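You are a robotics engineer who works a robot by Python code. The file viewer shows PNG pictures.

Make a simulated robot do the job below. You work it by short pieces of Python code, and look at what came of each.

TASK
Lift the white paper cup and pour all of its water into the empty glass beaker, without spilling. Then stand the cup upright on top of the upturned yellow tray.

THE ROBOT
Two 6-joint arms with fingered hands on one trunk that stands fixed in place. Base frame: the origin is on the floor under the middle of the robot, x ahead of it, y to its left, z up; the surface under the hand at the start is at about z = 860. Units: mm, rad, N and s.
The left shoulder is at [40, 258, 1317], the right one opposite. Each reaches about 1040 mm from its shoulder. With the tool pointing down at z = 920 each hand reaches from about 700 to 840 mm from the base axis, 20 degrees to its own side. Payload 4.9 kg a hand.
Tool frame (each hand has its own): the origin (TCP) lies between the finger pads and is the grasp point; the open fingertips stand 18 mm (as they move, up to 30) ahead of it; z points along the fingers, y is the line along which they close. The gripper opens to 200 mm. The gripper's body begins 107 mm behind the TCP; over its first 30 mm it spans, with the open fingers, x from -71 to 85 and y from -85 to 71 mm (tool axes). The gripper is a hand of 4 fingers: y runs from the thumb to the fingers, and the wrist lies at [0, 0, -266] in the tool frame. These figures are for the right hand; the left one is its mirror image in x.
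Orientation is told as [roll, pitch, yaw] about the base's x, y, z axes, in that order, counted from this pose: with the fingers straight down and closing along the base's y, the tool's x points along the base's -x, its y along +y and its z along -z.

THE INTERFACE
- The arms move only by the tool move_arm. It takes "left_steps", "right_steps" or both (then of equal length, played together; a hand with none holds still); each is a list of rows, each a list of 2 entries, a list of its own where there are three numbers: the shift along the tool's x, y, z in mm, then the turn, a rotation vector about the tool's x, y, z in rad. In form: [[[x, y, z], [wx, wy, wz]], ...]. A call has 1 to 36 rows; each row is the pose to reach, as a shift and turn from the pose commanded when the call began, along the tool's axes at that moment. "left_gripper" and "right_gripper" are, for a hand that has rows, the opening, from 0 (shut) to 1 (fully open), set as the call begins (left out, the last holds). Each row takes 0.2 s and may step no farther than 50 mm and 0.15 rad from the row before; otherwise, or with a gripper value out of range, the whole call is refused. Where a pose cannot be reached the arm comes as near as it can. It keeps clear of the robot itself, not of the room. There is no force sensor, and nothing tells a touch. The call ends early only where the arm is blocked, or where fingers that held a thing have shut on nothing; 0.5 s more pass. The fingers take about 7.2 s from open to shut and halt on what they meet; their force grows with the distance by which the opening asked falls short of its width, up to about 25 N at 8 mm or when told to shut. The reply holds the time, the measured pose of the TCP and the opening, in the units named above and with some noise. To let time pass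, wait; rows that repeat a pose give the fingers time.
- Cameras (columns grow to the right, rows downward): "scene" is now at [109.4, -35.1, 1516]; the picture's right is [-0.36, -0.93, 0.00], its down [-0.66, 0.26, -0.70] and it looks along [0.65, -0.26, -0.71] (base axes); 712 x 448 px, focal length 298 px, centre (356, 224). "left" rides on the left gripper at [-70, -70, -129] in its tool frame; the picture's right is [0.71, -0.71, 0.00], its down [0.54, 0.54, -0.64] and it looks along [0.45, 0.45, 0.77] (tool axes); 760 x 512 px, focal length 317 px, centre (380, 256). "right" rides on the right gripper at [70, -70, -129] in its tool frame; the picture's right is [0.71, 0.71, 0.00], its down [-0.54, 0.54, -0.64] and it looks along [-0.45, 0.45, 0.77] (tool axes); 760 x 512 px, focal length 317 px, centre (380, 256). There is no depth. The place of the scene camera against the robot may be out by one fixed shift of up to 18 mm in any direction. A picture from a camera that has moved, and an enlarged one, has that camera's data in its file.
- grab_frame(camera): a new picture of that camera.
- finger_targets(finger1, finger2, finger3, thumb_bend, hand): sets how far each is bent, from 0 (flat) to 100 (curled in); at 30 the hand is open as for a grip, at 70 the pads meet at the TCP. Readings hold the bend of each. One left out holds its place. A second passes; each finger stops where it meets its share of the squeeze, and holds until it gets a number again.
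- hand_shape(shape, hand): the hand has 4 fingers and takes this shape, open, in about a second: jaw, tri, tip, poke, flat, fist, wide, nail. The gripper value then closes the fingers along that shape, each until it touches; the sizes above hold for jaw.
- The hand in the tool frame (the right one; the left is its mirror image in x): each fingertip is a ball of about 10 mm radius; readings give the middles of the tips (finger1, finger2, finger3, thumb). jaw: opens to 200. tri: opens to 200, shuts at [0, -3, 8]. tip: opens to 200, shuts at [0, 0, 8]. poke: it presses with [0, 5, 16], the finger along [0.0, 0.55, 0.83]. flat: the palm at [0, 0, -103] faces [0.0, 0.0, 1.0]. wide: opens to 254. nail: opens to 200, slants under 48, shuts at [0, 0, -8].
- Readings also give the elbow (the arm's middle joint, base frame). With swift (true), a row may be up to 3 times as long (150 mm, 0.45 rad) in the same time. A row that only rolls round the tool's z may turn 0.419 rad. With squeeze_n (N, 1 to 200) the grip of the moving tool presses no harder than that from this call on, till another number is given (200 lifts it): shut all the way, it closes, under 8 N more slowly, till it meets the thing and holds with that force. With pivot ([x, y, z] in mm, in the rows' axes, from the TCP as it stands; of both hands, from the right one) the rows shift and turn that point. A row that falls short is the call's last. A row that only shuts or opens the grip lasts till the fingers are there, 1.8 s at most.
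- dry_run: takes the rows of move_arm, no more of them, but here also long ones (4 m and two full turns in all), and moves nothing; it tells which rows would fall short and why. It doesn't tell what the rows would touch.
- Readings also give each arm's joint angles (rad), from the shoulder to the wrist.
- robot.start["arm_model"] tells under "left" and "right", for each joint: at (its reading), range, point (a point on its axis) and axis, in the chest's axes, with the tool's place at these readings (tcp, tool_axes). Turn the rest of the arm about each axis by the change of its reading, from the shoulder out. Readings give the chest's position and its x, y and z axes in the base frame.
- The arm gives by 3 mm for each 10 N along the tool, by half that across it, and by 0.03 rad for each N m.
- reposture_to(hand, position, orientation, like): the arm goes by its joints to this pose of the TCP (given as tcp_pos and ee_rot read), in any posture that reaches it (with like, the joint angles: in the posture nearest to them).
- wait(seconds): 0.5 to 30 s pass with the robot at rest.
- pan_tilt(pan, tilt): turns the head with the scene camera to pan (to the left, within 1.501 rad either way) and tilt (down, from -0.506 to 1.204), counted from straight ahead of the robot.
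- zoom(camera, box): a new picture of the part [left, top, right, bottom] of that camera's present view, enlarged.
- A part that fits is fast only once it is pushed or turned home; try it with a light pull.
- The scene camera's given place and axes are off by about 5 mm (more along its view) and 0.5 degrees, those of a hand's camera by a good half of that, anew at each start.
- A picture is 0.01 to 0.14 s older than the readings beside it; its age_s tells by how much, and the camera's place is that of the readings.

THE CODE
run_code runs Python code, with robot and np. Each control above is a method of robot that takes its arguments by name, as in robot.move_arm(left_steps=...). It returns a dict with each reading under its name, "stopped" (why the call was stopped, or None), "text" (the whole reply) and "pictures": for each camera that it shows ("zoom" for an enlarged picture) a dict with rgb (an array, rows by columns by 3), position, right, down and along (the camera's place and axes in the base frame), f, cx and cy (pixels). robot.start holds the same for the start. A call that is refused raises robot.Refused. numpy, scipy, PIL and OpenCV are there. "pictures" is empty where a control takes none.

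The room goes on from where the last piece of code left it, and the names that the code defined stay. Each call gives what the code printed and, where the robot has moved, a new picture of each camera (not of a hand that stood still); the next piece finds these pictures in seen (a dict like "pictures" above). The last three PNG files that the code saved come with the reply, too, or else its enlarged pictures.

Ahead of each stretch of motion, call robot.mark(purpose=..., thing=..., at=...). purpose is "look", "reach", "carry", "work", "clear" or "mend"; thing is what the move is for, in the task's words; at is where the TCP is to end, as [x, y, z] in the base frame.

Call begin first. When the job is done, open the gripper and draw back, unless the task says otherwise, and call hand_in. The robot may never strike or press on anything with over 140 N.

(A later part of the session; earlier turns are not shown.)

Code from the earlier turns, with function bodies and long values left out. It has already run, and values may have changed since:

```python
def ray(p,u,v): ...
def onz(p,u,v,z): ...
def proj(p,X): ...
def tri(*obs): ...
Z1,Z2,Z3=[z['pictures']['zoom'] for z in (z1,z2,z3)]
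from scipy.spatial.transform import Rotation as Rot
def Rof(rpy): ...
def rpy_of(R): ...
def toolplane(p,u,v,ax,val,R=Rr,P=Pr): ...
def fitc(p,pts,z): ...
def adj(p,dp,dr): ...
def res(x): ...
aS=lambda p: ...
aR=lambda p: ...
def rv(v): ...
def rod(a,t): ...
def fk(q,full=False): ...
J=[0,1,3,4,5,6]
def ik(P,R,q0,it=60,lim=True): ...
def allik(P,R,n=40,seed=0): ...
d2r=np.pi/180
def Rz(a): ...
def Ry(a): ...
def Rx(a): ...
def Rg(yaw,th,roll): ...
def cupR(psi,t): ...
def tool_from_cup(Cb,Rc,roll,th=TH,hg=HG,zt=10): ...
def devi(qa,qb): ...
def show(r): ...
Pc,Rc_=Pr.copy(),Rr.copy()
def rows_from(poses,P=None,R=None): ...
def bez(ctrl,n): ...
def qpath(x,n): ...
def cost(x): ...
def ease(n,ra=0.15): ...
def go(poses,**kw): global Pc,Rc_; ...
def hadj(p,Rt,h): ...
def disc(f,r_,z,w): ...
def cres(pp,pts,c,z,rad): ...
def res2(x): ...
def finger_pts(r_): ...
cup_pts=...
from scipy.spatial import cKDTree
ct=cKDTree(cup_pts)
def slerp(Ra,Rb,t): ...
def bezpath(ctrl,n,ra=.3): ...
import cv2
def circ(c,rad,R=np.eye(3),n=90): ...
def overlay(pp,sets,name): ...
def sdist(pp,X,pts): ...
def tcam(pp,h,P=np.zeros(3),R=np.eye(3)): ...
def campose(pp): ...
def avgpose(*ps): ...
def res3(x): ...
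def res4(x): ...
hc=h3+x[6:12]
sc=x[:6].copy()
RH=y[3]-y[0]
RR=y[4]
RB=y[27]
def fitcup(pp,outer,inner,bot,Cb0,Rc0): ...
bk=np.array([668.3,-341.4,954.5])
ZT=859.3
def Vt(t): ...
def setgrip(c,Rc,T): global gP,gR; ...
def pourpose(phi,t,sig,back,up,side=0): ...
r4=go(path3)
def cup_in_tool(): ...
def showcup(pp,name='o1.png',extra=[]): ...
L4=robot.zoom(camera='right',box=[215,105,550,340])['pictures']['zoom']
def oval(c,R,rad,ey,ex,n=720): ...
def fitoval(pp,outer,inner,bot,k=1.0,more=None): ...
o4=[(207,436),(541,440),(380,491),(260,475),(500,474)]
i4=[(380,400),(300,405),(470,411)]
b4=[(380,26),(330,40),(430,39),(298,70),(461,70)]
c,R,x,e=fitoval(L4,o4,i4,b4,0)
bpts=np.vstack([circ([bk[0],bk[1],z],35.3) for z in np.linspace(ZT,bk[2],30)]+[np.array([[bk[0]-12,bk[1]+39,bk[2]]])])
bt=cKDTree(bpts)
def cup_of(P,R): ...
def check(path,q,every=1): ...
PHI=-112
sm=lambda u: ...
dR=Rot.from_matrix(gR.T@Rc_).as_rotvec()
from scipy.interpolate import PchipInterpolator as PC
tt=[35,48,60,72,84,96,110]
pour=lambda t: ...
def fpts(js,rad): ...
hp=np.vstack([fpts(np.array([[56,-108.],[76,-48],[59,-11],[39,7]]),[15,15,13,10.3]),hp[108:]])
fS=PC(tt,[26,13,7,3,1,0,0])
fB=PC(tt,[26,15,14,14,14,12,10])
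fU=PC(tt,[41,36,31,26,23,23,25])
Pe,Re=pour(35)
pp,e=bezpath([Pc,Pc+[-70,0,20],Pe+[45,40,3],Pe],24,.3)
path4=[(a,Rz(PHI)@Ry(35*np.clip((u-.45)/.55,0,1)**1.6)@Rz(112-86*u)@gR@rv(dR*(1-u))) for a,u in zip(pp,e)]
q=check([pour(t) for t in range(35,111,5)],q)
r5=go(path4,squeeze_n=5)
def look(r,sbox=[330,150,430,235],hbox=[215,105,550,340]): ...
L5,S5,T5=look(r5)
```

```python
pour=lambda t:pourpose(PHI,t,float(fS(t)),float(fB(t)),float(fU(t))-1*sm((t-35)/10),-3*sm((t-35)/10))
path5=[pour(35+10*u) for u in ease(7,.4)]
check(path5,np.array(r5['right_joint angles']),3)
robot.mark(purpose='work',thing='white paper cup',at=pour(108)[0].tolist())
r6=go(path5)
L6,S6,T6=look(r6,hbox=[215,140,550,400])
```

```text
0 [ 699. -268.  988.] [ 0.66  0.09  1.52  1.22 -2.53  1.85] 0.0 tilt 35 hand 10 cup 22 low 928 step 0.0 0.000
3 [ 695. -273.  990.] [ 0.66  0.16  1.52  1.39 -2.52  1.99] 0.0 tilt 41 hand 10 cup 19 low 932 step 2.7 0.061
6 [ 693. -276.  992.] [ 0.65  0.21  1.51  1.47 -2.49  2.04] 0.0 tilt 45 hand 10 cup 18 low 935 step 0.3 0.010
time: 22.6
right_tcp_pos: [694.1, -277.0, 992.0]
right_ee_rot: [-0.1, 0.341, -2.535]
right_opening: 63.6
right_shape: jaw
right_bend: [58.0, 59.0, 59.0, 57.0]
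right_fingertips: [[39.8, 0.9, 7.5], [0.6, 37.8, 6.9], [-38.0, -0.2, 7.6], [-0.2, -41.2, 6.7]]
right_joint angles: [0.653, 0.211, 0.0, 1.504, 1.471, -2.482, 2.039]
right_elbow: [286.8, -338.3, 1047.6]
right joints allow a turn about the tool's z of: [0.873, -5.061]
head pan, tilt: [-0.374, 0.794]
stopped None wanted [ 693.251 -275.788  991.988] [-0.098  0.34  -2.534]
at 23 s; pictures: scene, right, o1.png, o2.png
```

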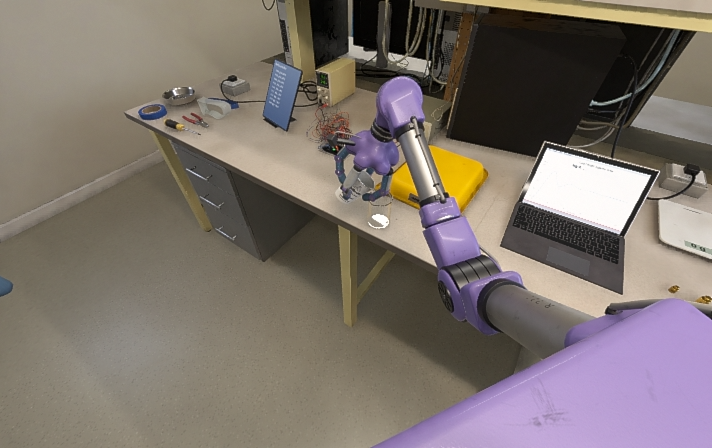

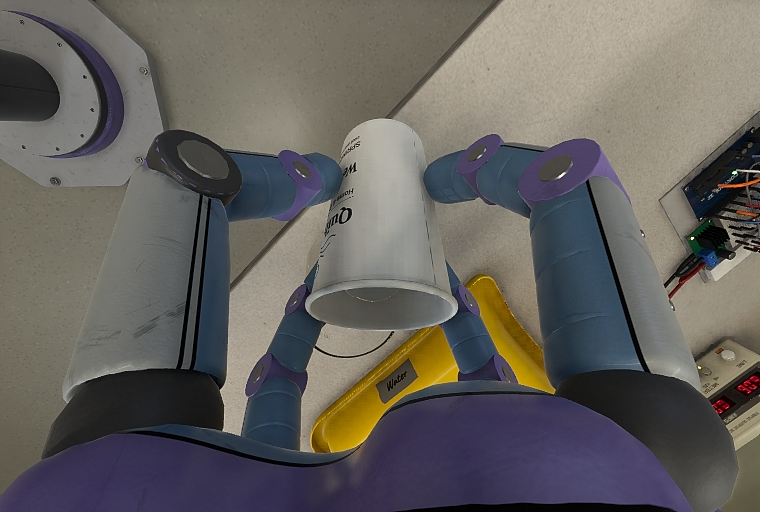

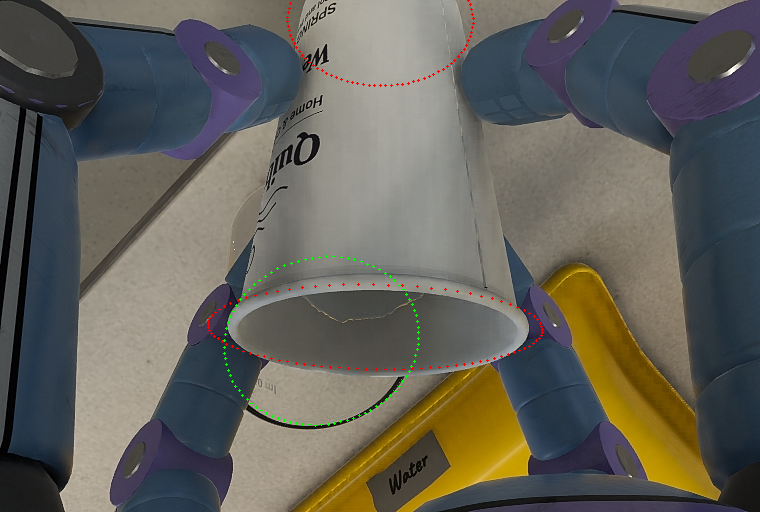

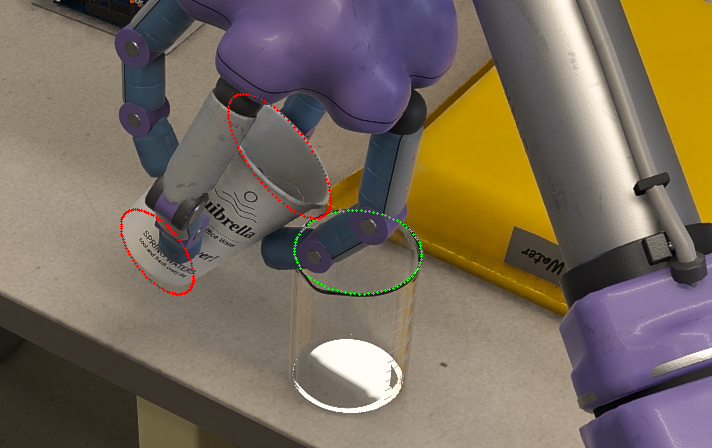

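```python
path6=[pour(45+43*u) for u in ease(36,.05)]
check(path6,np.array(r6['right_joint angles']),7)
r7=go(path6)
L7,S7,T7=look(r7,hbox=[215,140,550,400])
```

```text
0 [ 693. -276.  992.] [ 0.65  0.21  1.51  1.48 -2.49  2.05] 0.0 tilt 45 hand 10 cup 18 low 935 step 0.0 0.000
7 [ 692. -278.  997.] [ 0.63  0.3   1.49  1.61 -2.35  2.07] 0.0 tilt 54 hand 12 cup 20 low 943 step 0.7 0.025
14 [ 691. -281. 1001.] [ 0.6   0.38  1.47  1.73 -2.2   2.03] 0.0 tilt 63 hand 14 cup 21 low 952 step 0.7 0.024
21 [ 690. -284. 1005.] [ 0.56  0.45  1.44  1.85 -2.04  1.95] 0.0 tilt 72 hand 16 cup 22 low 962 step 0.8 0.023
28 [ 688. -288. 1009.] [ 0.52  0.51  1.4   1.97 -1.9   1.84] 0.0 tilt 80 hand 16 cup 23 low 968 step 0.9 0.022
35 [ 687. -292. 1014.] [ 0.48  0.54  1.36  2.09 -1.81  1.73] 0.0 tilt 88 hand 17 cup 25 low 969 step 0.4 0.006
time: 31.1
right_tcp_pos: [687.8, -291.1, 1013.1]
right_ee_rot: [-0.925, 0.674, -3.071]
right_opening: 63.3
right_shape: jaw
right_bend: [58.0, 59.0, 59.0, 57.0]
right_fingertips: [[39.8, 0.9, 7.5], [0.6, 37.8, 6.9], [-38.0, -0.2, 7.6], [-0.2, -41.2, 6.7]]
right_joint angles: [0.489, 0.541, 0.0, 1.351, 2.093, -1.812, 1.735]
right_elbow: [218.3, -452.1, 1049.4]
right joints allow a turn about the tool's z of: [1.222, -4.712]
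head pan, tilt: [-0.374, 0.794]
stopped None wanted [ 686.535 -292.384 1013.937] [-0.922  0.675 -3.069]
at 31 s; pictures: scene, right, o1.png, o2.png
```

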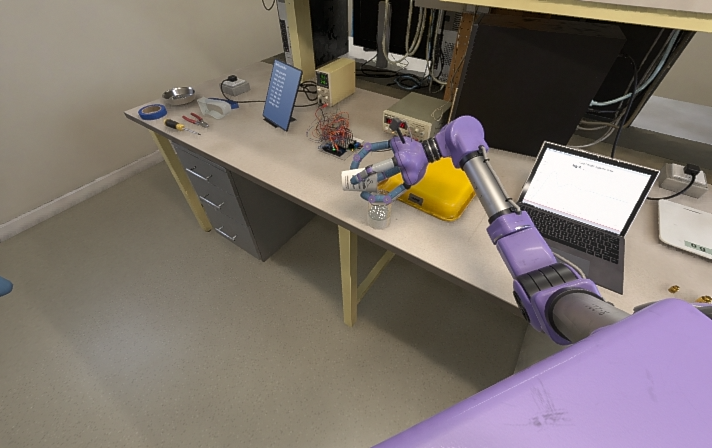

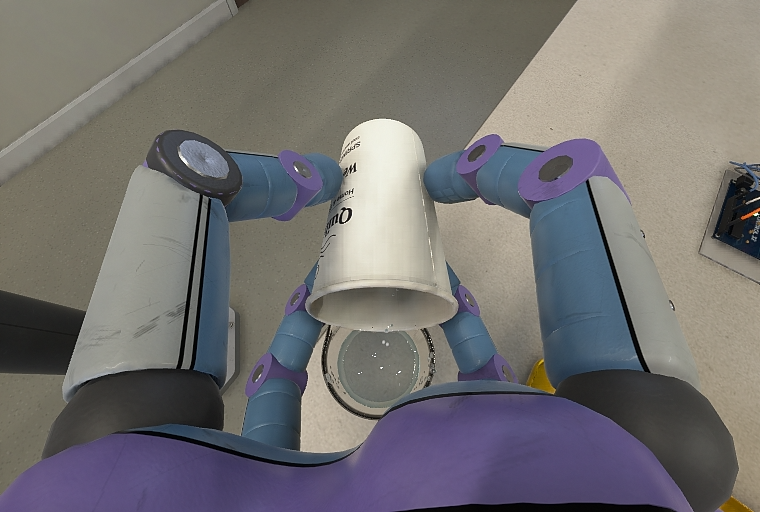

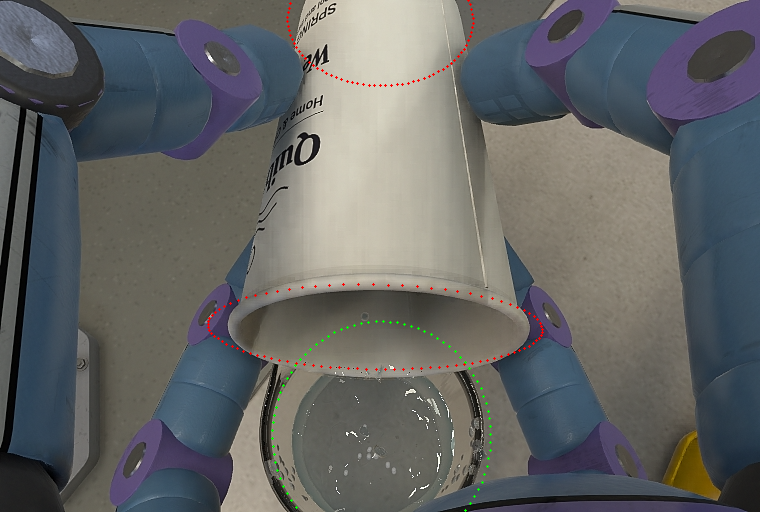

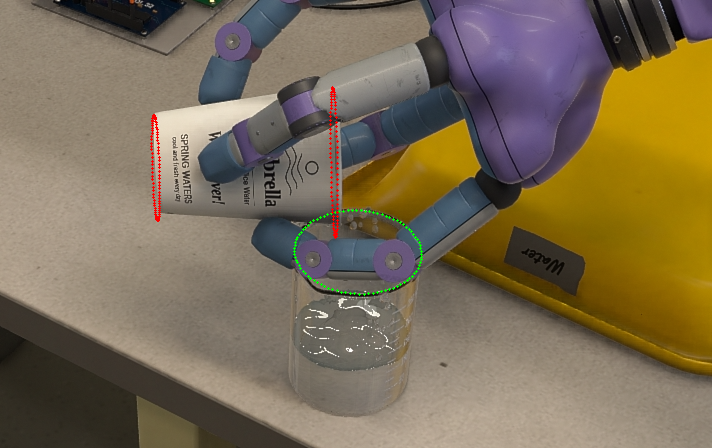

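```python
path7=[pour(88+22*u) for u in ease(9,.3)]
r8=go(path7)
r8=robot.wait(seconds=1.5)
L8,S8,T8=look(r8,hbox=[270,250,490,420])
```

```text
time: 36.1
right_tcp_pos: [680.1, -311.4, 1028.7]
right_ee_rot: [-1.42, 0.778, 2.882]
right_opening: 63.3
right_shape: jaw
right_bend: [58.0, 59.0, 59.0, 57.0]
right_fingertips: [[39.8, 0.9, 7.5], [0.6, 37.8, 6.9], [-38.0, -0.2, 7.6], [-0.2, -41.2, 6.7]]
right_joint angles: [0.426, 0.576, 0.0, 1.19, 2.491, -1.709, 1.428]
right_elbow: [203.0, -461.5, 1043.7]
right joints allow a turn about the tool's z of: [1.571, -4.363]
head pan, tilt: [-0.374, 0.794]
stopped None wanted [ 678.872 -311.346 1027.68 ] [-1.42   0.778  2.881]
at 38 s; pictures: scene, right, o1.png, o2.png
```

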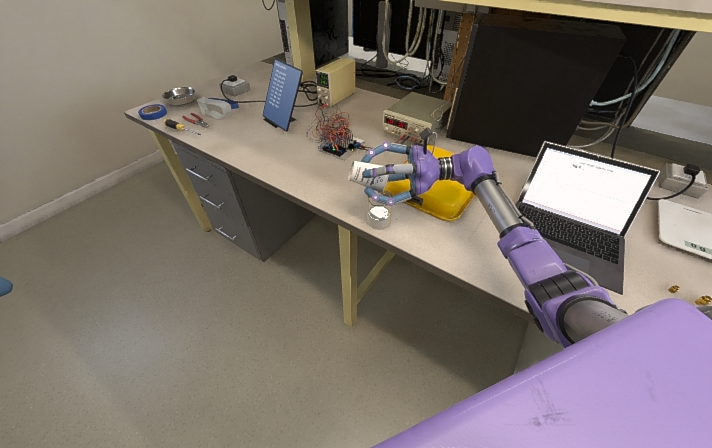

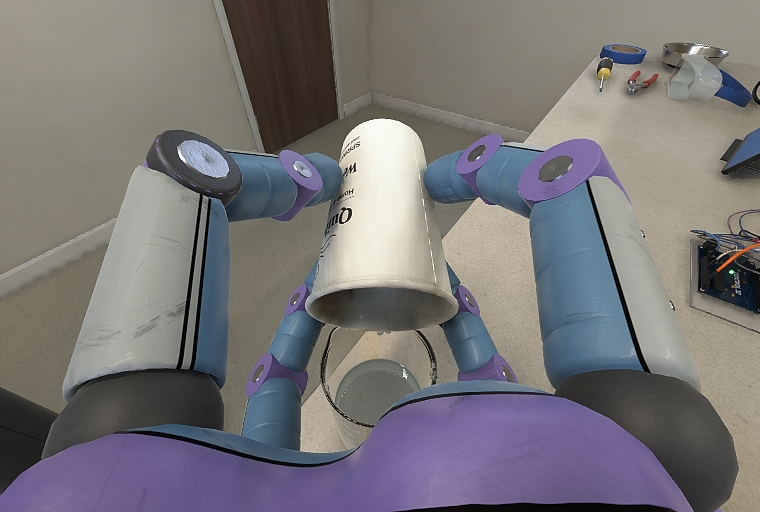

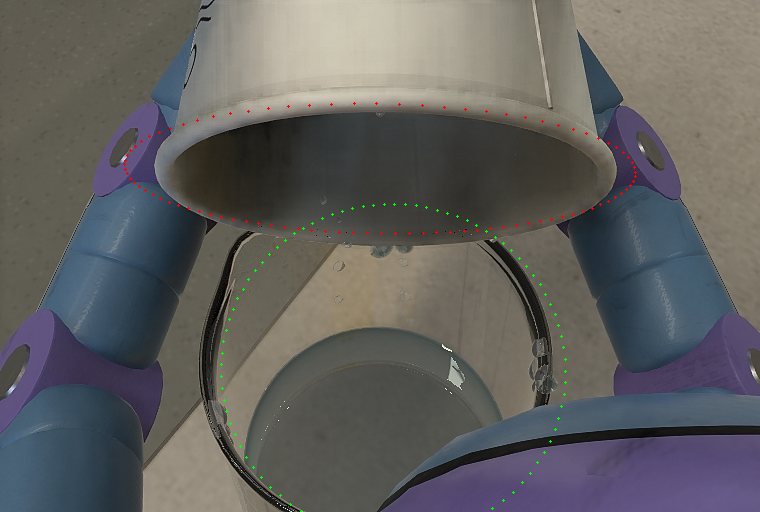

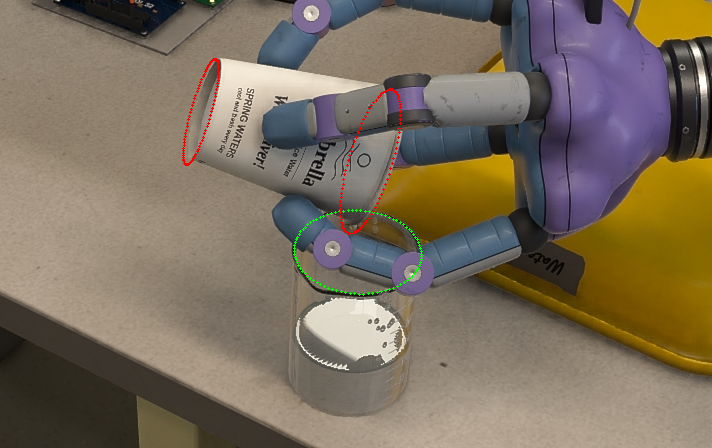

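```python
aS=lambda p:adj(p,sc[:3],sc[3:])
for z in (890,893,896): print(z,fitc(aS(S8),[(295,333),(408,338),(351,297),(351,372)],z)[0])
cor=np.array([onz(aS(Z3),u,v,906) for u,v in[(345,78),(565,150),(445,315),(205,212)]]);print(cor,cor.mean(0))
c,R,x,e=fitoval(L5,[(210,438),(546,441),(380,492),(260,475),(500,478)],[(380,396),(300,402),(470,404)],[(380,30),(330,44),(430,42),(300,73),(463,73)],0);print(gR@x[:3],x[3:],e)
gP_old,gR_old=gP.copy(),gR.copy()
setgrip(c,R,(np.zeros(3),np.eye(3)));print(gP,gR[:,2])
tray=np.array([760,-603,908.])
for psi in (-45,-60):
    print('psi',psi)
    Rp=Rz(psi)@gR;Pp=tray+Rz(psi)@gP
    n=30;e=ease(n,.2)
    ctrl=[Pc,Pc+[0,0,35],Pc+[10,-10,45],Pp+[0,0,110],Pp+[0,0,18]]
    BB=bez(ctrl,1001)
    path8=[(BB[int(round(u*1000))],slerp(Rc_,Rp,float(np.sin(min(1,u/.85)*np.pi/2)))) for u in e]
    check(path8,np.array(r8['right_joint angles']),2)
```

```text
890 [ 669.714 -342.409   31.357]
893 [ 666.948 -340.932   31.205]
896 [ 664.182 -339.455   31.053]
[[ 924.215 -660.889  906.   ]
 [ 745.409 -779.924  906.   ]
 [ 601.384 -552.257  906.   ]
 [ 785.701 -439.66   906.   ]] [ 764.177 -608.182  906.   ]
[ 1.637  0.476 -0.17 ] [-0.004 -0.017  0.129  0.122] 0.11511591049424479
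[-0.494  0.847 53.86 ] [ 0.426 -0.012 -0.905]
psi -45
0 [ 679. -311. 1028.] [ 0.42  0.58  1.2   2.48 -1.71  1.43] 0.0 tilt 108 hand 18 cup 31 low 965 step 0.0 0.000
2 [ 679. -311. 1032.] [ 0.46  0.58  1.21  2.42 -1.77  1.46] 0.0 tilt 103 hand 21 cup 38 low 971 step 2.3 0.068
4 [ 679. -312. 1039.] [ 0.54  0.58  1.24  2.3  -1.92  1.52] 0.0 tilt 93 hand 31 cup 48 low 984 step 3.8 0.122
6 [ 681. -317. 1047.] [ 0.64  0.54  1.28  2.16 -2.16  1.59] 0.0 tilt 78 hand 45 cup 58 low 998 step 5.3 0.158
8 [ 685. -328. 1054.] [ 0.74  0.48  1.32  2.05 -2.42  1.65] 0.0 tilt 62 hand 60 cup 52 low 1004 step 7.5 0.149
10 [ 691. -347. 1059.] [ 0.8   0.41  1.35  1.95 -2.67  1.68] 0.0 tilt 48 hand 71 cup 48 low 1002 step 10.7 0.137
12 [ 699. -373. 1061.] [ 0.83  0.36  1.37  1.81 -2.82  1.61] 0.0 tilt 34 hand 86 cup 47 low 1001 step 14.8 0.122
14 [ 708. -406. 1061.] [ 0.84  0.33  1.38  1.53 -2.77  1.36] 0.0 tilt 23 hand 85 cup 58 low 1001 step 18.2 0.104
16 [ 719. -445. 1059.] [ 0.83  0.33  1.38  1.23 -2.6   1.05] 0.0 tilt 14 hand 97 cup 71 low 1000 step 20.4 0.083
18 [ 730. -487. 1052.] [ 0.82  0.35  1.35  1.   -2.41  0.79] 0.0 tilt 6 hand 107 cup 102 low 996 step 22.3 0.060
20 [ 741. -528. 1042.] [ 0.82  0.39  1.29  0.85 -2.23  0.6 ] 0.0 tilt 2 hand 123 cup 142 low 988 step 22.1 0.036
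22 [ 751. -565. 1027.] [ 0.83  0.42  1.2   0.77 -2.09  0.47] 0.0 tilt 0 hand 136 cup 178 low 974 step 19.5 0.011
24 [ 757. -591. 1008.] [ 0.84  0.45  1.11  0.72 -1.97  0.38] 0.0 tilt 0 hand 146 cup 202 low 954 step 15.0 0.000
26 [ 760. -600.  991.] [ 0.84  0.45  1.06  0.69 -1.9   0.34] 0.0 tilt 0 hand 140 cup 210 low 937 step 8.8 0.000
28 [ 760. -602.  981.] [ 0.83  0.45  1.05  0.68 -1.87  0.33] 0.0 tilt 0 hand 135 cup 210 low 927 step 4.0 0.000
29 [ 760. -602.  980.] [ 0.83  0.45  1.05  0.68 -1.87  0.33] 0.0 tilt 0 hand 134 cup 210 low 926 step 1.1 0.000
psi -60
0 [ 679. -311. 1028.] [ 0.42  0.58  1.2   2.48 -1.71  1.43] 0.0 tilt 108 hand 18 cup 31 low 965 step 0.0 0.000
2 [ 679. -311. 1032.] [ 0.45  0.59  1.23  2.41 -1.76  1.47] 0.0 tilt 103 hand 22 cup 38 low 972 step 2.3 0.065
4 [ 679. -312. 1039.] [ 0.52  0.59  1.27  2.28 -1.89  1.56] 0.0 tilt 93 hand 32 cup 49 low 987 step 3.8 0.117
6 [ 681. -317. 1047.] [ 0.63  0.55  1.32  2.13 -2.13  1.68] 0.0 tilt 77 hand 47 cup 58 low 1001 step 5.3 0.152
8 [ 685. -328. 1054.] [ 0.73  0.47  1.35  2.02 -2.42  1.79] 0.0 tilt 62 hand 62 cup 52 low 1004 step 7.5 0.143
10 [ 691. -347. 1059.] [ 0.8   0.4   1.36  1.94 -2.72  1.88] 0.0 tilt 47 hand 72 cup 48 low 1002 step 10.7 0.132
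12 [ 699. -373. 1061.] [ 0.85  0.33  1.36  1.85 -2.86  1.89] 0.097 tilt 34 hand 86 cup 47 low 1001 step 14.8 0.117
14 [ 708. -406. 1061.] [ 0.86  0.29  1.34  1.54 -2.86  1.65] 0.024 tilt 23 hand 85 cup 57 low 1001 step 18.3 0.100
16 [ 719. -445. 1059.] [ 0.87  0.28  1.32  1.18 -2.68  1.31] 0.0 tilt 13 hand 96 cup 71 low 1000 step 20.4 0.080
18 [ 730. -487. 1052.] [ 0.87  0.3   1.27  0.92 -2.47  1.04] 0.0 tilt 6 hand 114 cup 103 low 996 step 22.3 0.058
20 [ 741. -528. 1042.] [ 0.88  0.33  1.2   0.75 -2.29  0.85] 0.0 tilt 2 hand 131 cup 142 low 988 step 22.1 0.035
22 [ 751. -565. 1027.] [ 0.89  0.37  1.11  0.65 -2.14  0.72] 0.0 tilt 0 hand 137 cup 178 low 974 step 19.5 0.011
24 [ 758. -591. 1008.] [ 0.91  0.39  1.01  0.6  -2.02  0.64] 0.0 tilt 0 hand 132 cup 202 low 954 step 15.0 0.000
26 [ 760. -601.  991.] [ 0.91  0.4   0.96  0.56 -1.95  0.6 ] 0.0 tilt 0 hand 125 cup 210 low 937 step 8.8 0.000
28 [ 760. -602.  981.] [ 0.91  0.4   0.95  0.55 -1.92  0.59] 0.0 tilt 0 hand 119 cup 210 low 927 step 4.0 0.000
29 [ 760. -602.  980.] [ 0.91  0.4   0.94  0.55 -1.91  0.59] 0.0 tilt 0 hand 118 cup 210 low 926 step 1.1 0.000
at 38 s; pictures: none, as the robot has not moved
```

```python
psi=-15
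Rp=Rz(psi)@gR;Pp=tray+Rz(psi)@gP
n=30;e=ease(n,.2)
BB=bez([Pc,Pc+[0,0,28],Pc+[10,-15,30],Pp+[0,0,80],Pp+[0,0,14]],1001)
path8=[(BB[int(round(u*1000))],slerp(Rc_,Rp,float(1-(1-min(1,u/.92))**1.4))) for u in e]
check(path8,np.array(r8['right_joint angles']),2)
print(max(Rot.from_matrix(a[1].T@b[1]).magnitude() for a,b in zip(path8[:-1],path8[1:])))
print(robot.dry_run(right_steps=rows_from(path8+[(Pp,Rp)]))['text'])
```

```text
0 [ 679. -311. 1028.] [ 0.42  0.58  1.2   2.49 -1.71  1.42] 0.0 tilt 109 hand 18 cup 31 low 965 step 0.0 0.000
2 [ 679. -311. 1031.] [ 0.46  0.58  1.19  2.45 -1.78  1.43] 0.0 tilt 105 hand 18 cup 36 low 968 step 1.8 0.061
4 [ 679. -313. 1036.] [ 0.54  0.57  1.18  2.38 -1.93  1.42] 0.0 tilt 98 hand 23 cup 43 low 975 step 2.9 0.108
6 [ 681. -318. 1042.] [ 0.64  0.55  1.17  2.29 -2.13  1.41] 0.0 tilt 86 hand 33 cup 52 low 987 step 4.6 0.139
8 [ 685. -329. 1046.] [ 0.73  0.52  1.17  2.2  -2.31  1.38] 0.0 tilt 74 hand 41 cup 54 low 995 step 7.2 0.133
10 [ 691. -348. 1048.] [ 0.79  0.49  1.18  2.1  -2.47  1.31] 0.0 tilt 62 hand 52 cup 44 low 999 step 10.7 0.126
12 [ 699. -375. 1048.] [ 0.83  0.47  1.19  1.98 -2.56  1.18] 0.0 tilt 51 hand 66 cup 39 low 993 step 14.8 0.119
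14 [ 708. -408. 1046.] [ 0.85  0.47  1.2   1.8  -2.56  0.98] 0.0 tilt 39 hand 73 cup 42 low 987 step 18.3 0.111
16 [ 718. -446. 1042.] [ 0.85  0.47  1.21  1.59 -2.47  0.72] 0.0 tilt 29 hand 88 cup 62 low 981 step 20.4 0.102
18 [ 730. -488. 1035.] [ 0.84  0.49  1.21  1.38 -2.32  0.43] 0.0 tilt 20 hand 100 cup 90 low 975 step 22.2 0.092
20 [ 741. -529. 1025.] [ 0.82  0.52  1.2   1.21 -2.15  0.18] 0.0 tilt 11 hand 116 cup 132 low 967 step 21.8 0.079
22 [ 750. -565. 1012.] [ 0.79  0.54  1.18  1.07 -1.98 -0.03] 0.0 tilt 4 hand 133 cup 173 low 956 step 18.8 0.063
24 [ 757. -591.  997.] [ 0.77  0.56  1.15  0.99 -1.85 -0.18] 0.0 tilt 0 hand 145 cup 201 low 943 step 13.5 0.032
26 [ 759. -601.  984.] [ 0.77  0.56  1.1   0.97 -1.8  -0.22] 0.0 tilt 0 hand 150 cup 209 low 930 step 6.9 0.000
28 [ 760. -602.  977.] [ 0.77  0.56  1.09  0.96 -1.78 -0.24] 0.0 tilt 0 hand 150 cup 210 low 923 step 2.9 0.000
29 [ 760. -602.  976.] [ 0.77  0.56  1.09  0.96 -1.77 -0.24] 0.0 tilt 0 hand 149 cup 210 low 922 step 0.8 0.000
0.13908087560729954
every row is in reach
right fingertips at the last pose, as now bent (base frame): [[747.0, -569.0, 943.0], [794.0, -584.0, 967.0], [780.0, -635.0, 968.0], [731.0, -624.0, 944.0]]
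at 38 s; pictures: scene
```

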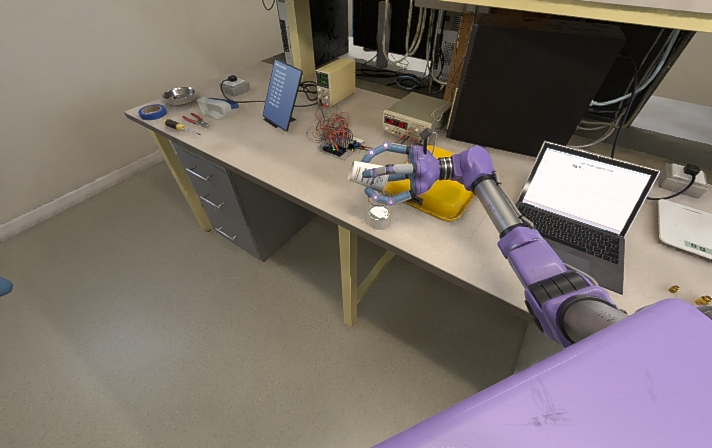

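```python
robot.mark(purpose='carry',thing='white paper cup',at=Pp.tolist())
r9=go(path8)
L9,S9,T9=look(r9,sbox=[350,125,500,240],hbox=[180,40,590,340])
```

```text
time: 43.8
right_tcp_pos: [762.1, -603.5, 974.6]
right_ee_rot: [0.313, -0.315, -1.098]
right_opening: 63.3
right_shape: jaw
right_bend: [58.0, 59.0, 59.0, 57.0]
right_fingertips: [[39.8, 0.9, 7.5], [0.6, 37.8, 6.9], [-36.4, -1.0, 7.6], [-0.2, -41.2, 6.7]]
right_joint angles: [0.773, 0.557, 0.0, 1.08, 0.951, -1.77, -0.241]
right_elbow: [286.3, -455.9, 1111.0]
right joints allow a turn about the tool's z of: [3.142, -2.618]
head pan, tilt: [-0.374, 0.794]
stopped None wanted [ 759.742 -602.054  975.86 ] [ 0.313 -0.314 -1.1  ]
at 44 s; pictures: scene, right, o1.png, o2.png
```

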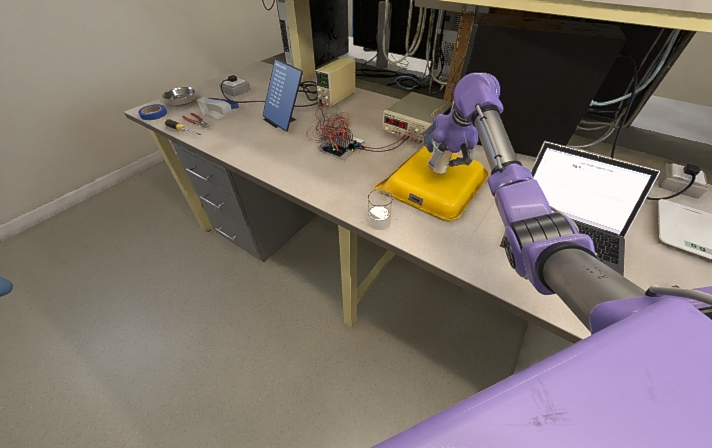

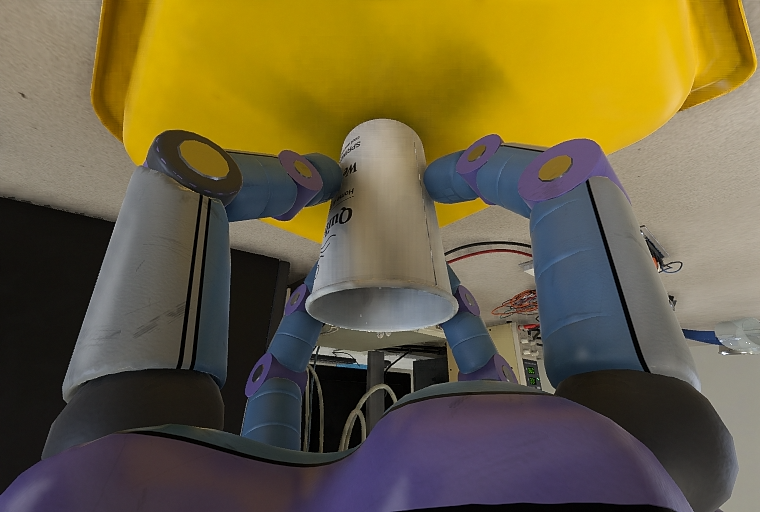

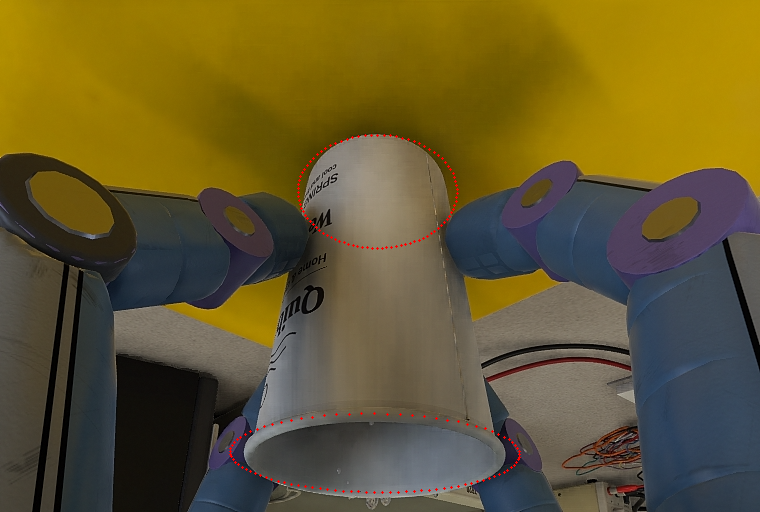

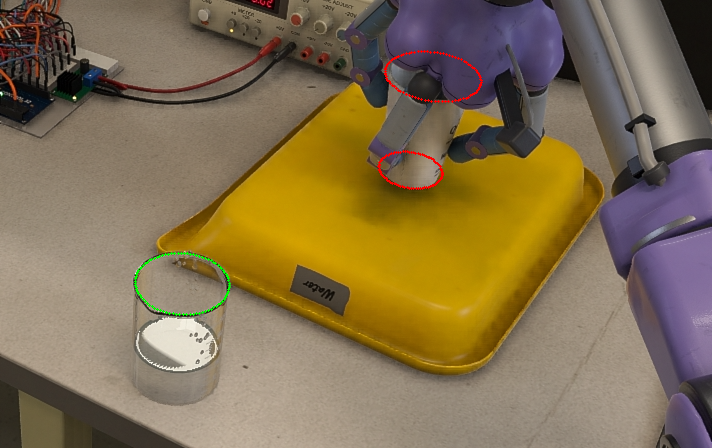

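```python
cb,Rcb=cup_of(*T9);print(cb,Rcb[:,2])
dz=907.2-cb[2];print(dz)
P_=Pc.copy()
r10=go([(P_+[0,0,dz*u],Rc_) for u in (0.15,0.45,0.72,0.9,1.0)])
L10,S10,T10=look(r10,sbox=[410,140,480,190],hbox=[180,40,590,340])
```

```text
[ 761.932 -603.841  921.086] [-0.     0.001  1.   ]
-13.886471412183823
time: 45.1
right_tcp_pos: [759.0, -602.6, 962.3]
right_ee_rot: [0.313, -0.315, -1.098]
right_opening: 62.7
right_shape: jaw
right_bend: [58.0, 59.0, 59.0, 57.0]
right_fingertips: [[39.8, 0.9, 7.5], [0.6, 37.8, 6.9], [-36.4, -1.0, 7.6], [0.2, -39.6, 6.9]]
right_joint angles: [0.756, 0.555, 0.0, 1.073, 0.939, -1.737, -0.257]
right_elbow: [281.7, -456.6, 1109.4]
right joints allow a turn about the tool's z of: [3.142, -2.618]
head pan, tilt: [-0.374, 0.794]
stopped None wanted [ 759.742 -602.054  961.973] [ 0.313 -0.314 -1.1  ]
at 45 s; pictures: scene, right, o1.png, o2.png
```

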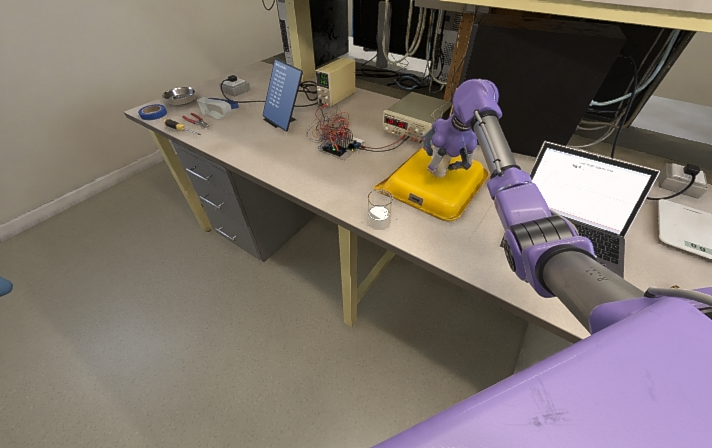

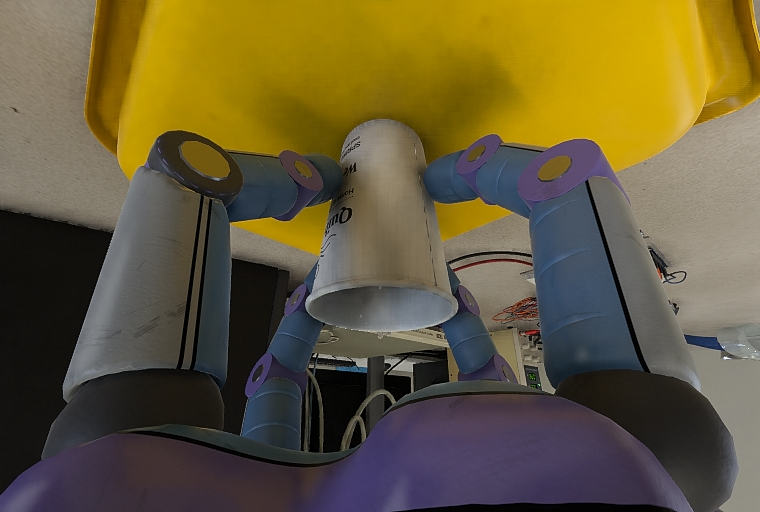

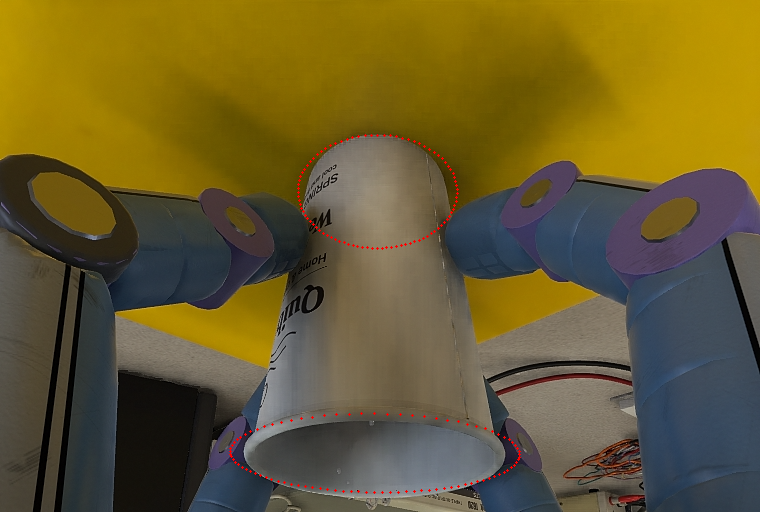

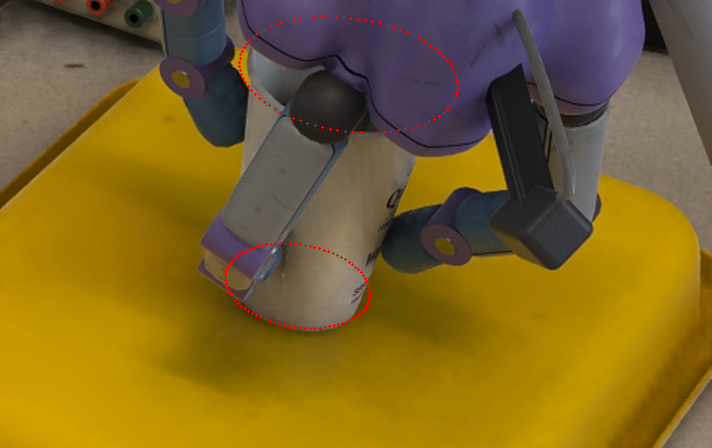

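```python
ph=tcam(seen['right'],hc,*T10);X4=np.array([700.9,-548.4,907.8]);uv=proj(ph,X4)[0];print(uv,cup_of(*T10)[0],onz(aS(S10),251,413,907.8))
Lz=robot.zoom(camera='right',box=[int(uv[0]-90),max(0,int(uv[1]-60)),int(uv[0]+90),max(0,int(uv[1]-60))+120])['pictures']['zoom']
g_=cv2.GaussianBlur(Lz['rgb'][:,:,:2].mean(2).astype(np.float32),(0,0),3);hpass=g_-cv2.GaussianBlur(g_,(0,0),30)
im=np.clip(128+hpass*25,0,255).astype(np.uint8);Lz2=tcam(Lz,hc,*T10);Lz2['rgb']=np.dstack([im]*3)
cand=np.array([onz(aS(S10),251,413,z) for z in (900,904,908,912)]);print(proj(Lz2,cand))
overlay(Lz2,[(cand,(255,0,0))],'o1.png')
```

```text
[486.891  19.415] [ 760.261 -603.842  908.889] [ 702.106 -547.284  907.8  ]
[[311.571 148.135]
 [353.137 121.025]
 [398.919  91.166]
 [449.593  58.116]]
at 45 s; pictures: o1.png
```

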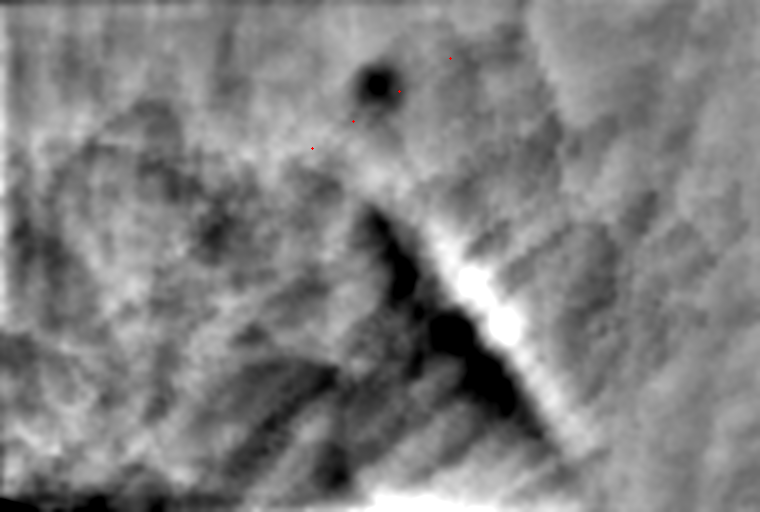

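```python
P_=Pc+[0,0,-2]
go([(P_,Rc_)])
robot.mark(purpose='clear',thing='white paper cup',at=(P_+[-70,20,150]).tolist())
r11=go([(P_,Rc_)]*2,right_gripper=0.6)
L11,S11,T11=look(r11,sbox=[410,140,480,190],hbox=[215,95,550,330])
```

```text
time: 45.6
right_tcp_pos: [759.7, -602.3, 960.1]
right_ee_rot: [0.313, -0.315, -1.098]
right_opening: 62.7
right_shape: jaw
right_bend: [58.0, 59.0, 59.0, 57.0]
right_fingertips: [[39.8, 0.9, 7.5], [0.6, 37.8, 6.9], [-37.6, -0.4, 6.9], [0.2, -39.6, 6.9]]
right_joint angles: [0.754, 0.555, 0.0, 1.072, 0.935, -1.731, -0.26]
right_elbow: [281.1, -453.3, 1105.8]
right joints allow a turn about the tool's z of: [3.142, -2.618]
head pan, tilt: [-0.374, 0.794]
stopped None wanted [ 759.742 -602.054  959.973] [ 0.313 -0.314 -1.1  ]
time: 47.1
right_tcp_pos: [759.7, -602.1, 959.6]
right_ee_rot: [0.313, -0.315, -1.098]
right_opening: 118.9
right_shape: jaw
right_bend: [46.0, 46.0, 46.0, 46.0]
right_fingertips: [[68.8, 0.2, 8.5], [0.0, 69.0, 7.5], [-69.3, 0.6, 7.5], [-0.4, -69.0, 8.2]]
right_joint angles: [0.754, 0.555, 0.0, 1.072, 0.935, -1.731, -0.26]
right_elbow: [281.1, -453.3, 1105.8]
right joints allow a turn about the tool's z of: [3.142, -2.618]
head pan, tilt: [-0.374, 0.794]
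stopped None wanted [ 759.742 -602.054  959.973] [ 0.313 -0.314 -1.1  ]
at 47 s; pictures: scene, right, o1.png, o2.png
```

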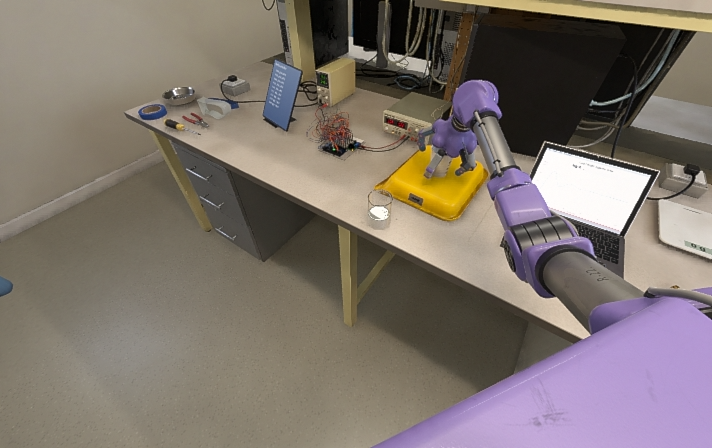

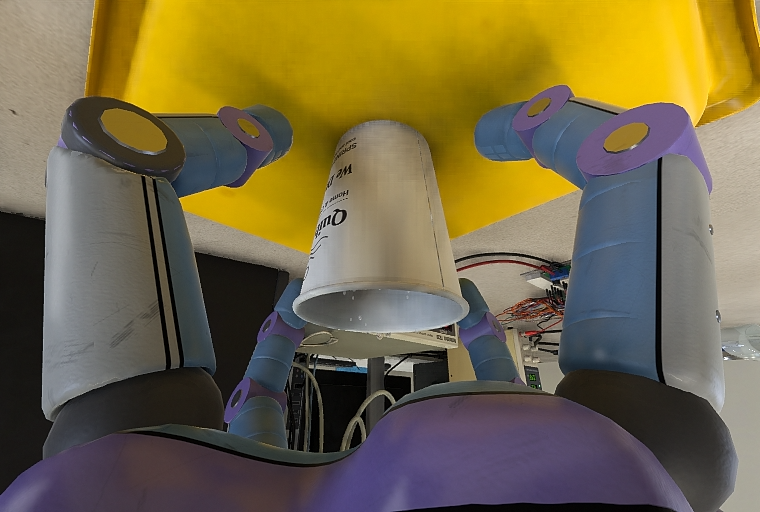

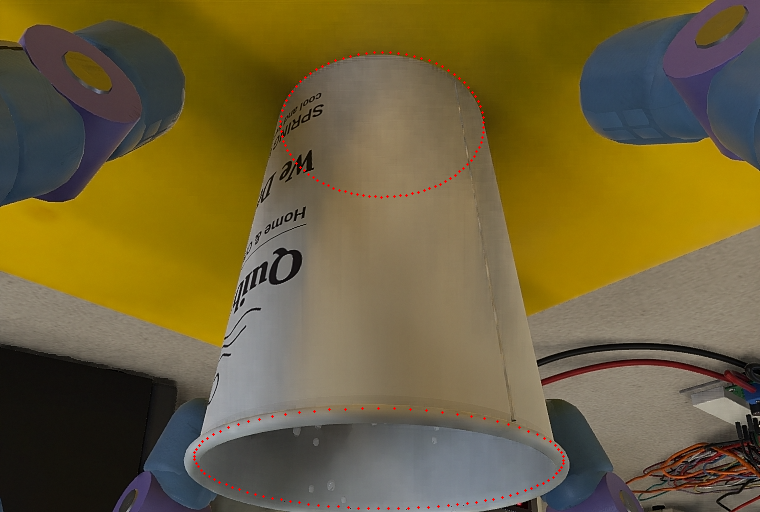

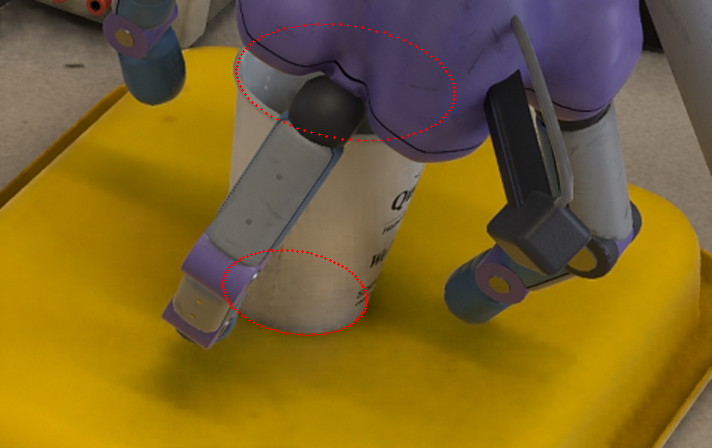

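```python
cupT=cup_of(*T11)[0];cupT[2]=907.5
Pend=Pc+[-25,5,160];Rend=Rg(-15,40,-45)
pp,e=bezpath([Pc,Pc+[0,0,90],Pc+[0,0,125],Pend],11)
path9=[(a,slerp(Rc_,Rend,t**1.5)) for a,t in zip(pp,e)]
fp=finger_pts(69);q=np.array(r11['right_joint angles'])
cl=[(ct.query(fp[:,:3]@R.T+P-cupT)[0]-fp[:,3]).min() for P,R in path9]
d=robot.dry_run(right_steps=rows_from(path9))['text'];print(min(cl),ik(Pend,Rend,q),d)
assert min(cl)>10 and d.startswith('every')
robot.mark(purpose='clear',thing='white paper cup',at=Pend.tolist())
r12=go(path9,right_gripper=1.0)
robot.zoom(camera='scene',box=[345,125,505,240]);robot.zoom(camera='scene',box=[340,180,425,238]);robot.zoom(camera='right',box=[290,0,470,150])
```

```text
13.668997837502317 (array([ 0.643,  0.757,  0.   ,  1.512,  1.15 , -1.791, -0.051]), 4.5169088704359083e-07) every row is in reach
right fingertips at the last pose, as now bent (base frame): [[717.0, -542.0, 1083.0], [789.0, -561.0, 1146.0], [764.0, -656.0, 1146.0], [692.0, -636.0, 1083.0]]
time: 49.6
right_tcp_pos: [734.8, -597.1, 1119.8]
right_ee_rot: [0.535, -0.475, -1.184]
right_opening: 199.8
right_shape: jaw
right_bend: [30.0, 30.0, 30.0, 30.0]
right_fingertips: [[109.9, -0.1, 7.6], [-0.2, 110.2, 7.3], [-110.4, 0.8, 7.5], [-0.6, -110.0, 7.1]]
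right_joint angles: [0.646, 0.754, 0.0, 1.508, 1.141, -1.789, -0.052]
right_elbow: [228.4, -513.2, 1120.7]
right joints allow a turn about the tool's z of: [2.967, -2.793]
head pan, tilt: [-0.374, 0.794]
stopped None wanted [ 734.742 -597.054 1119.973] [ 0.536 -0.472 -1.179]
at 50 s; pictures: scene, right, 088_zoom.png, 089_zoom.png, 090_zoom.png
```

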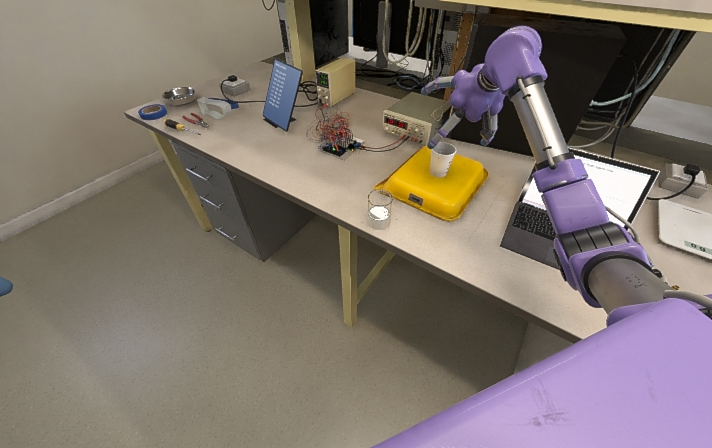

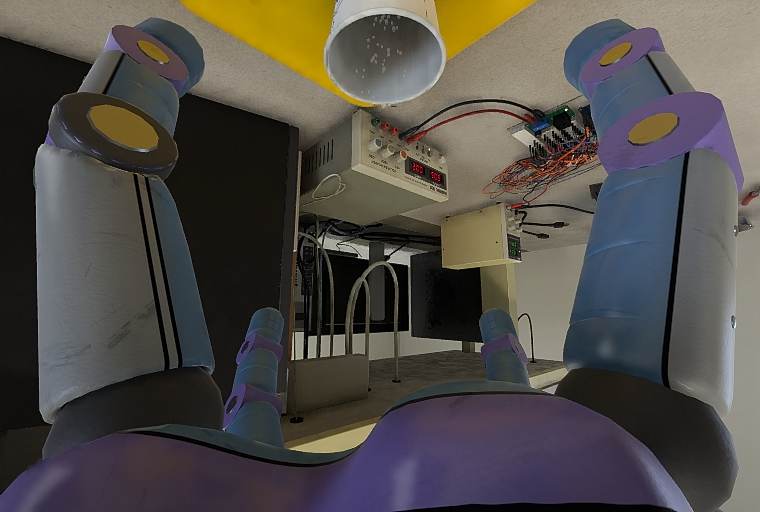

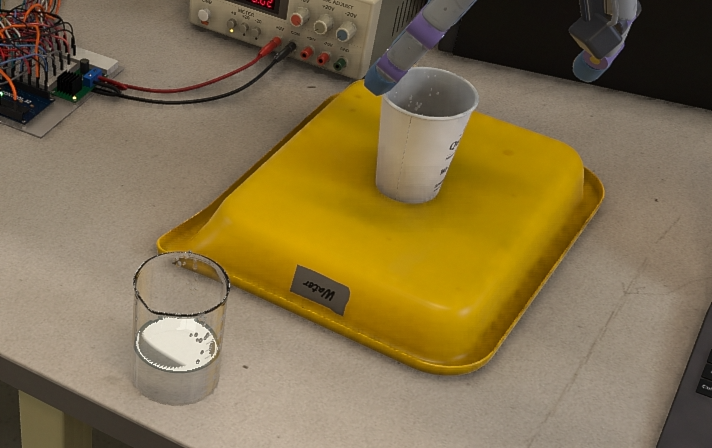

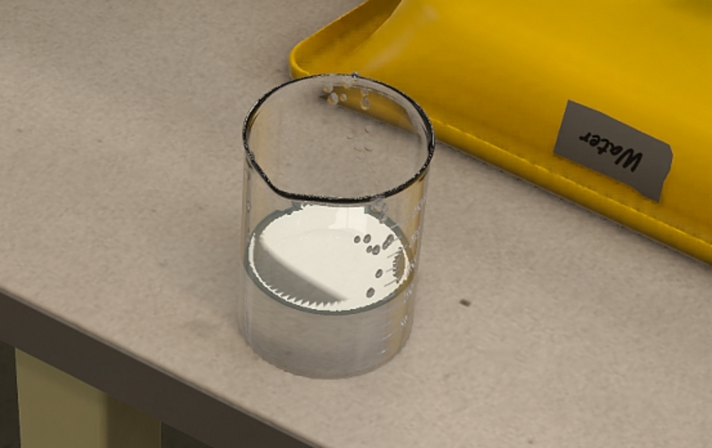

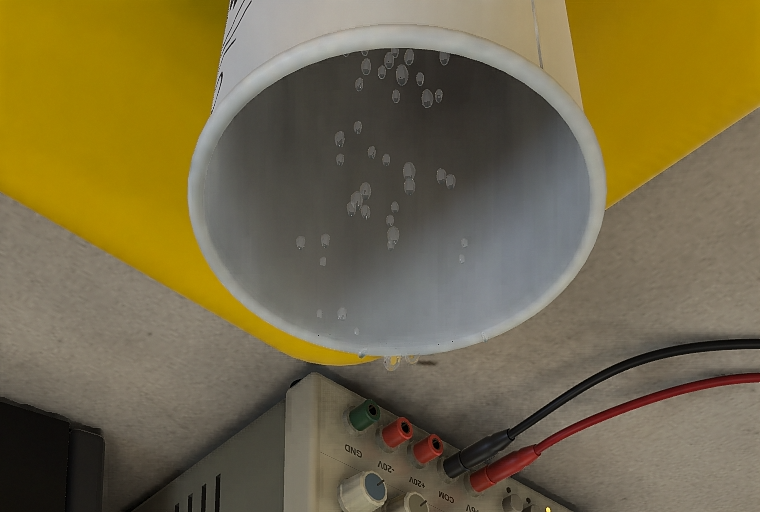

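Request:
hand_in()

```text
Handed in.
```

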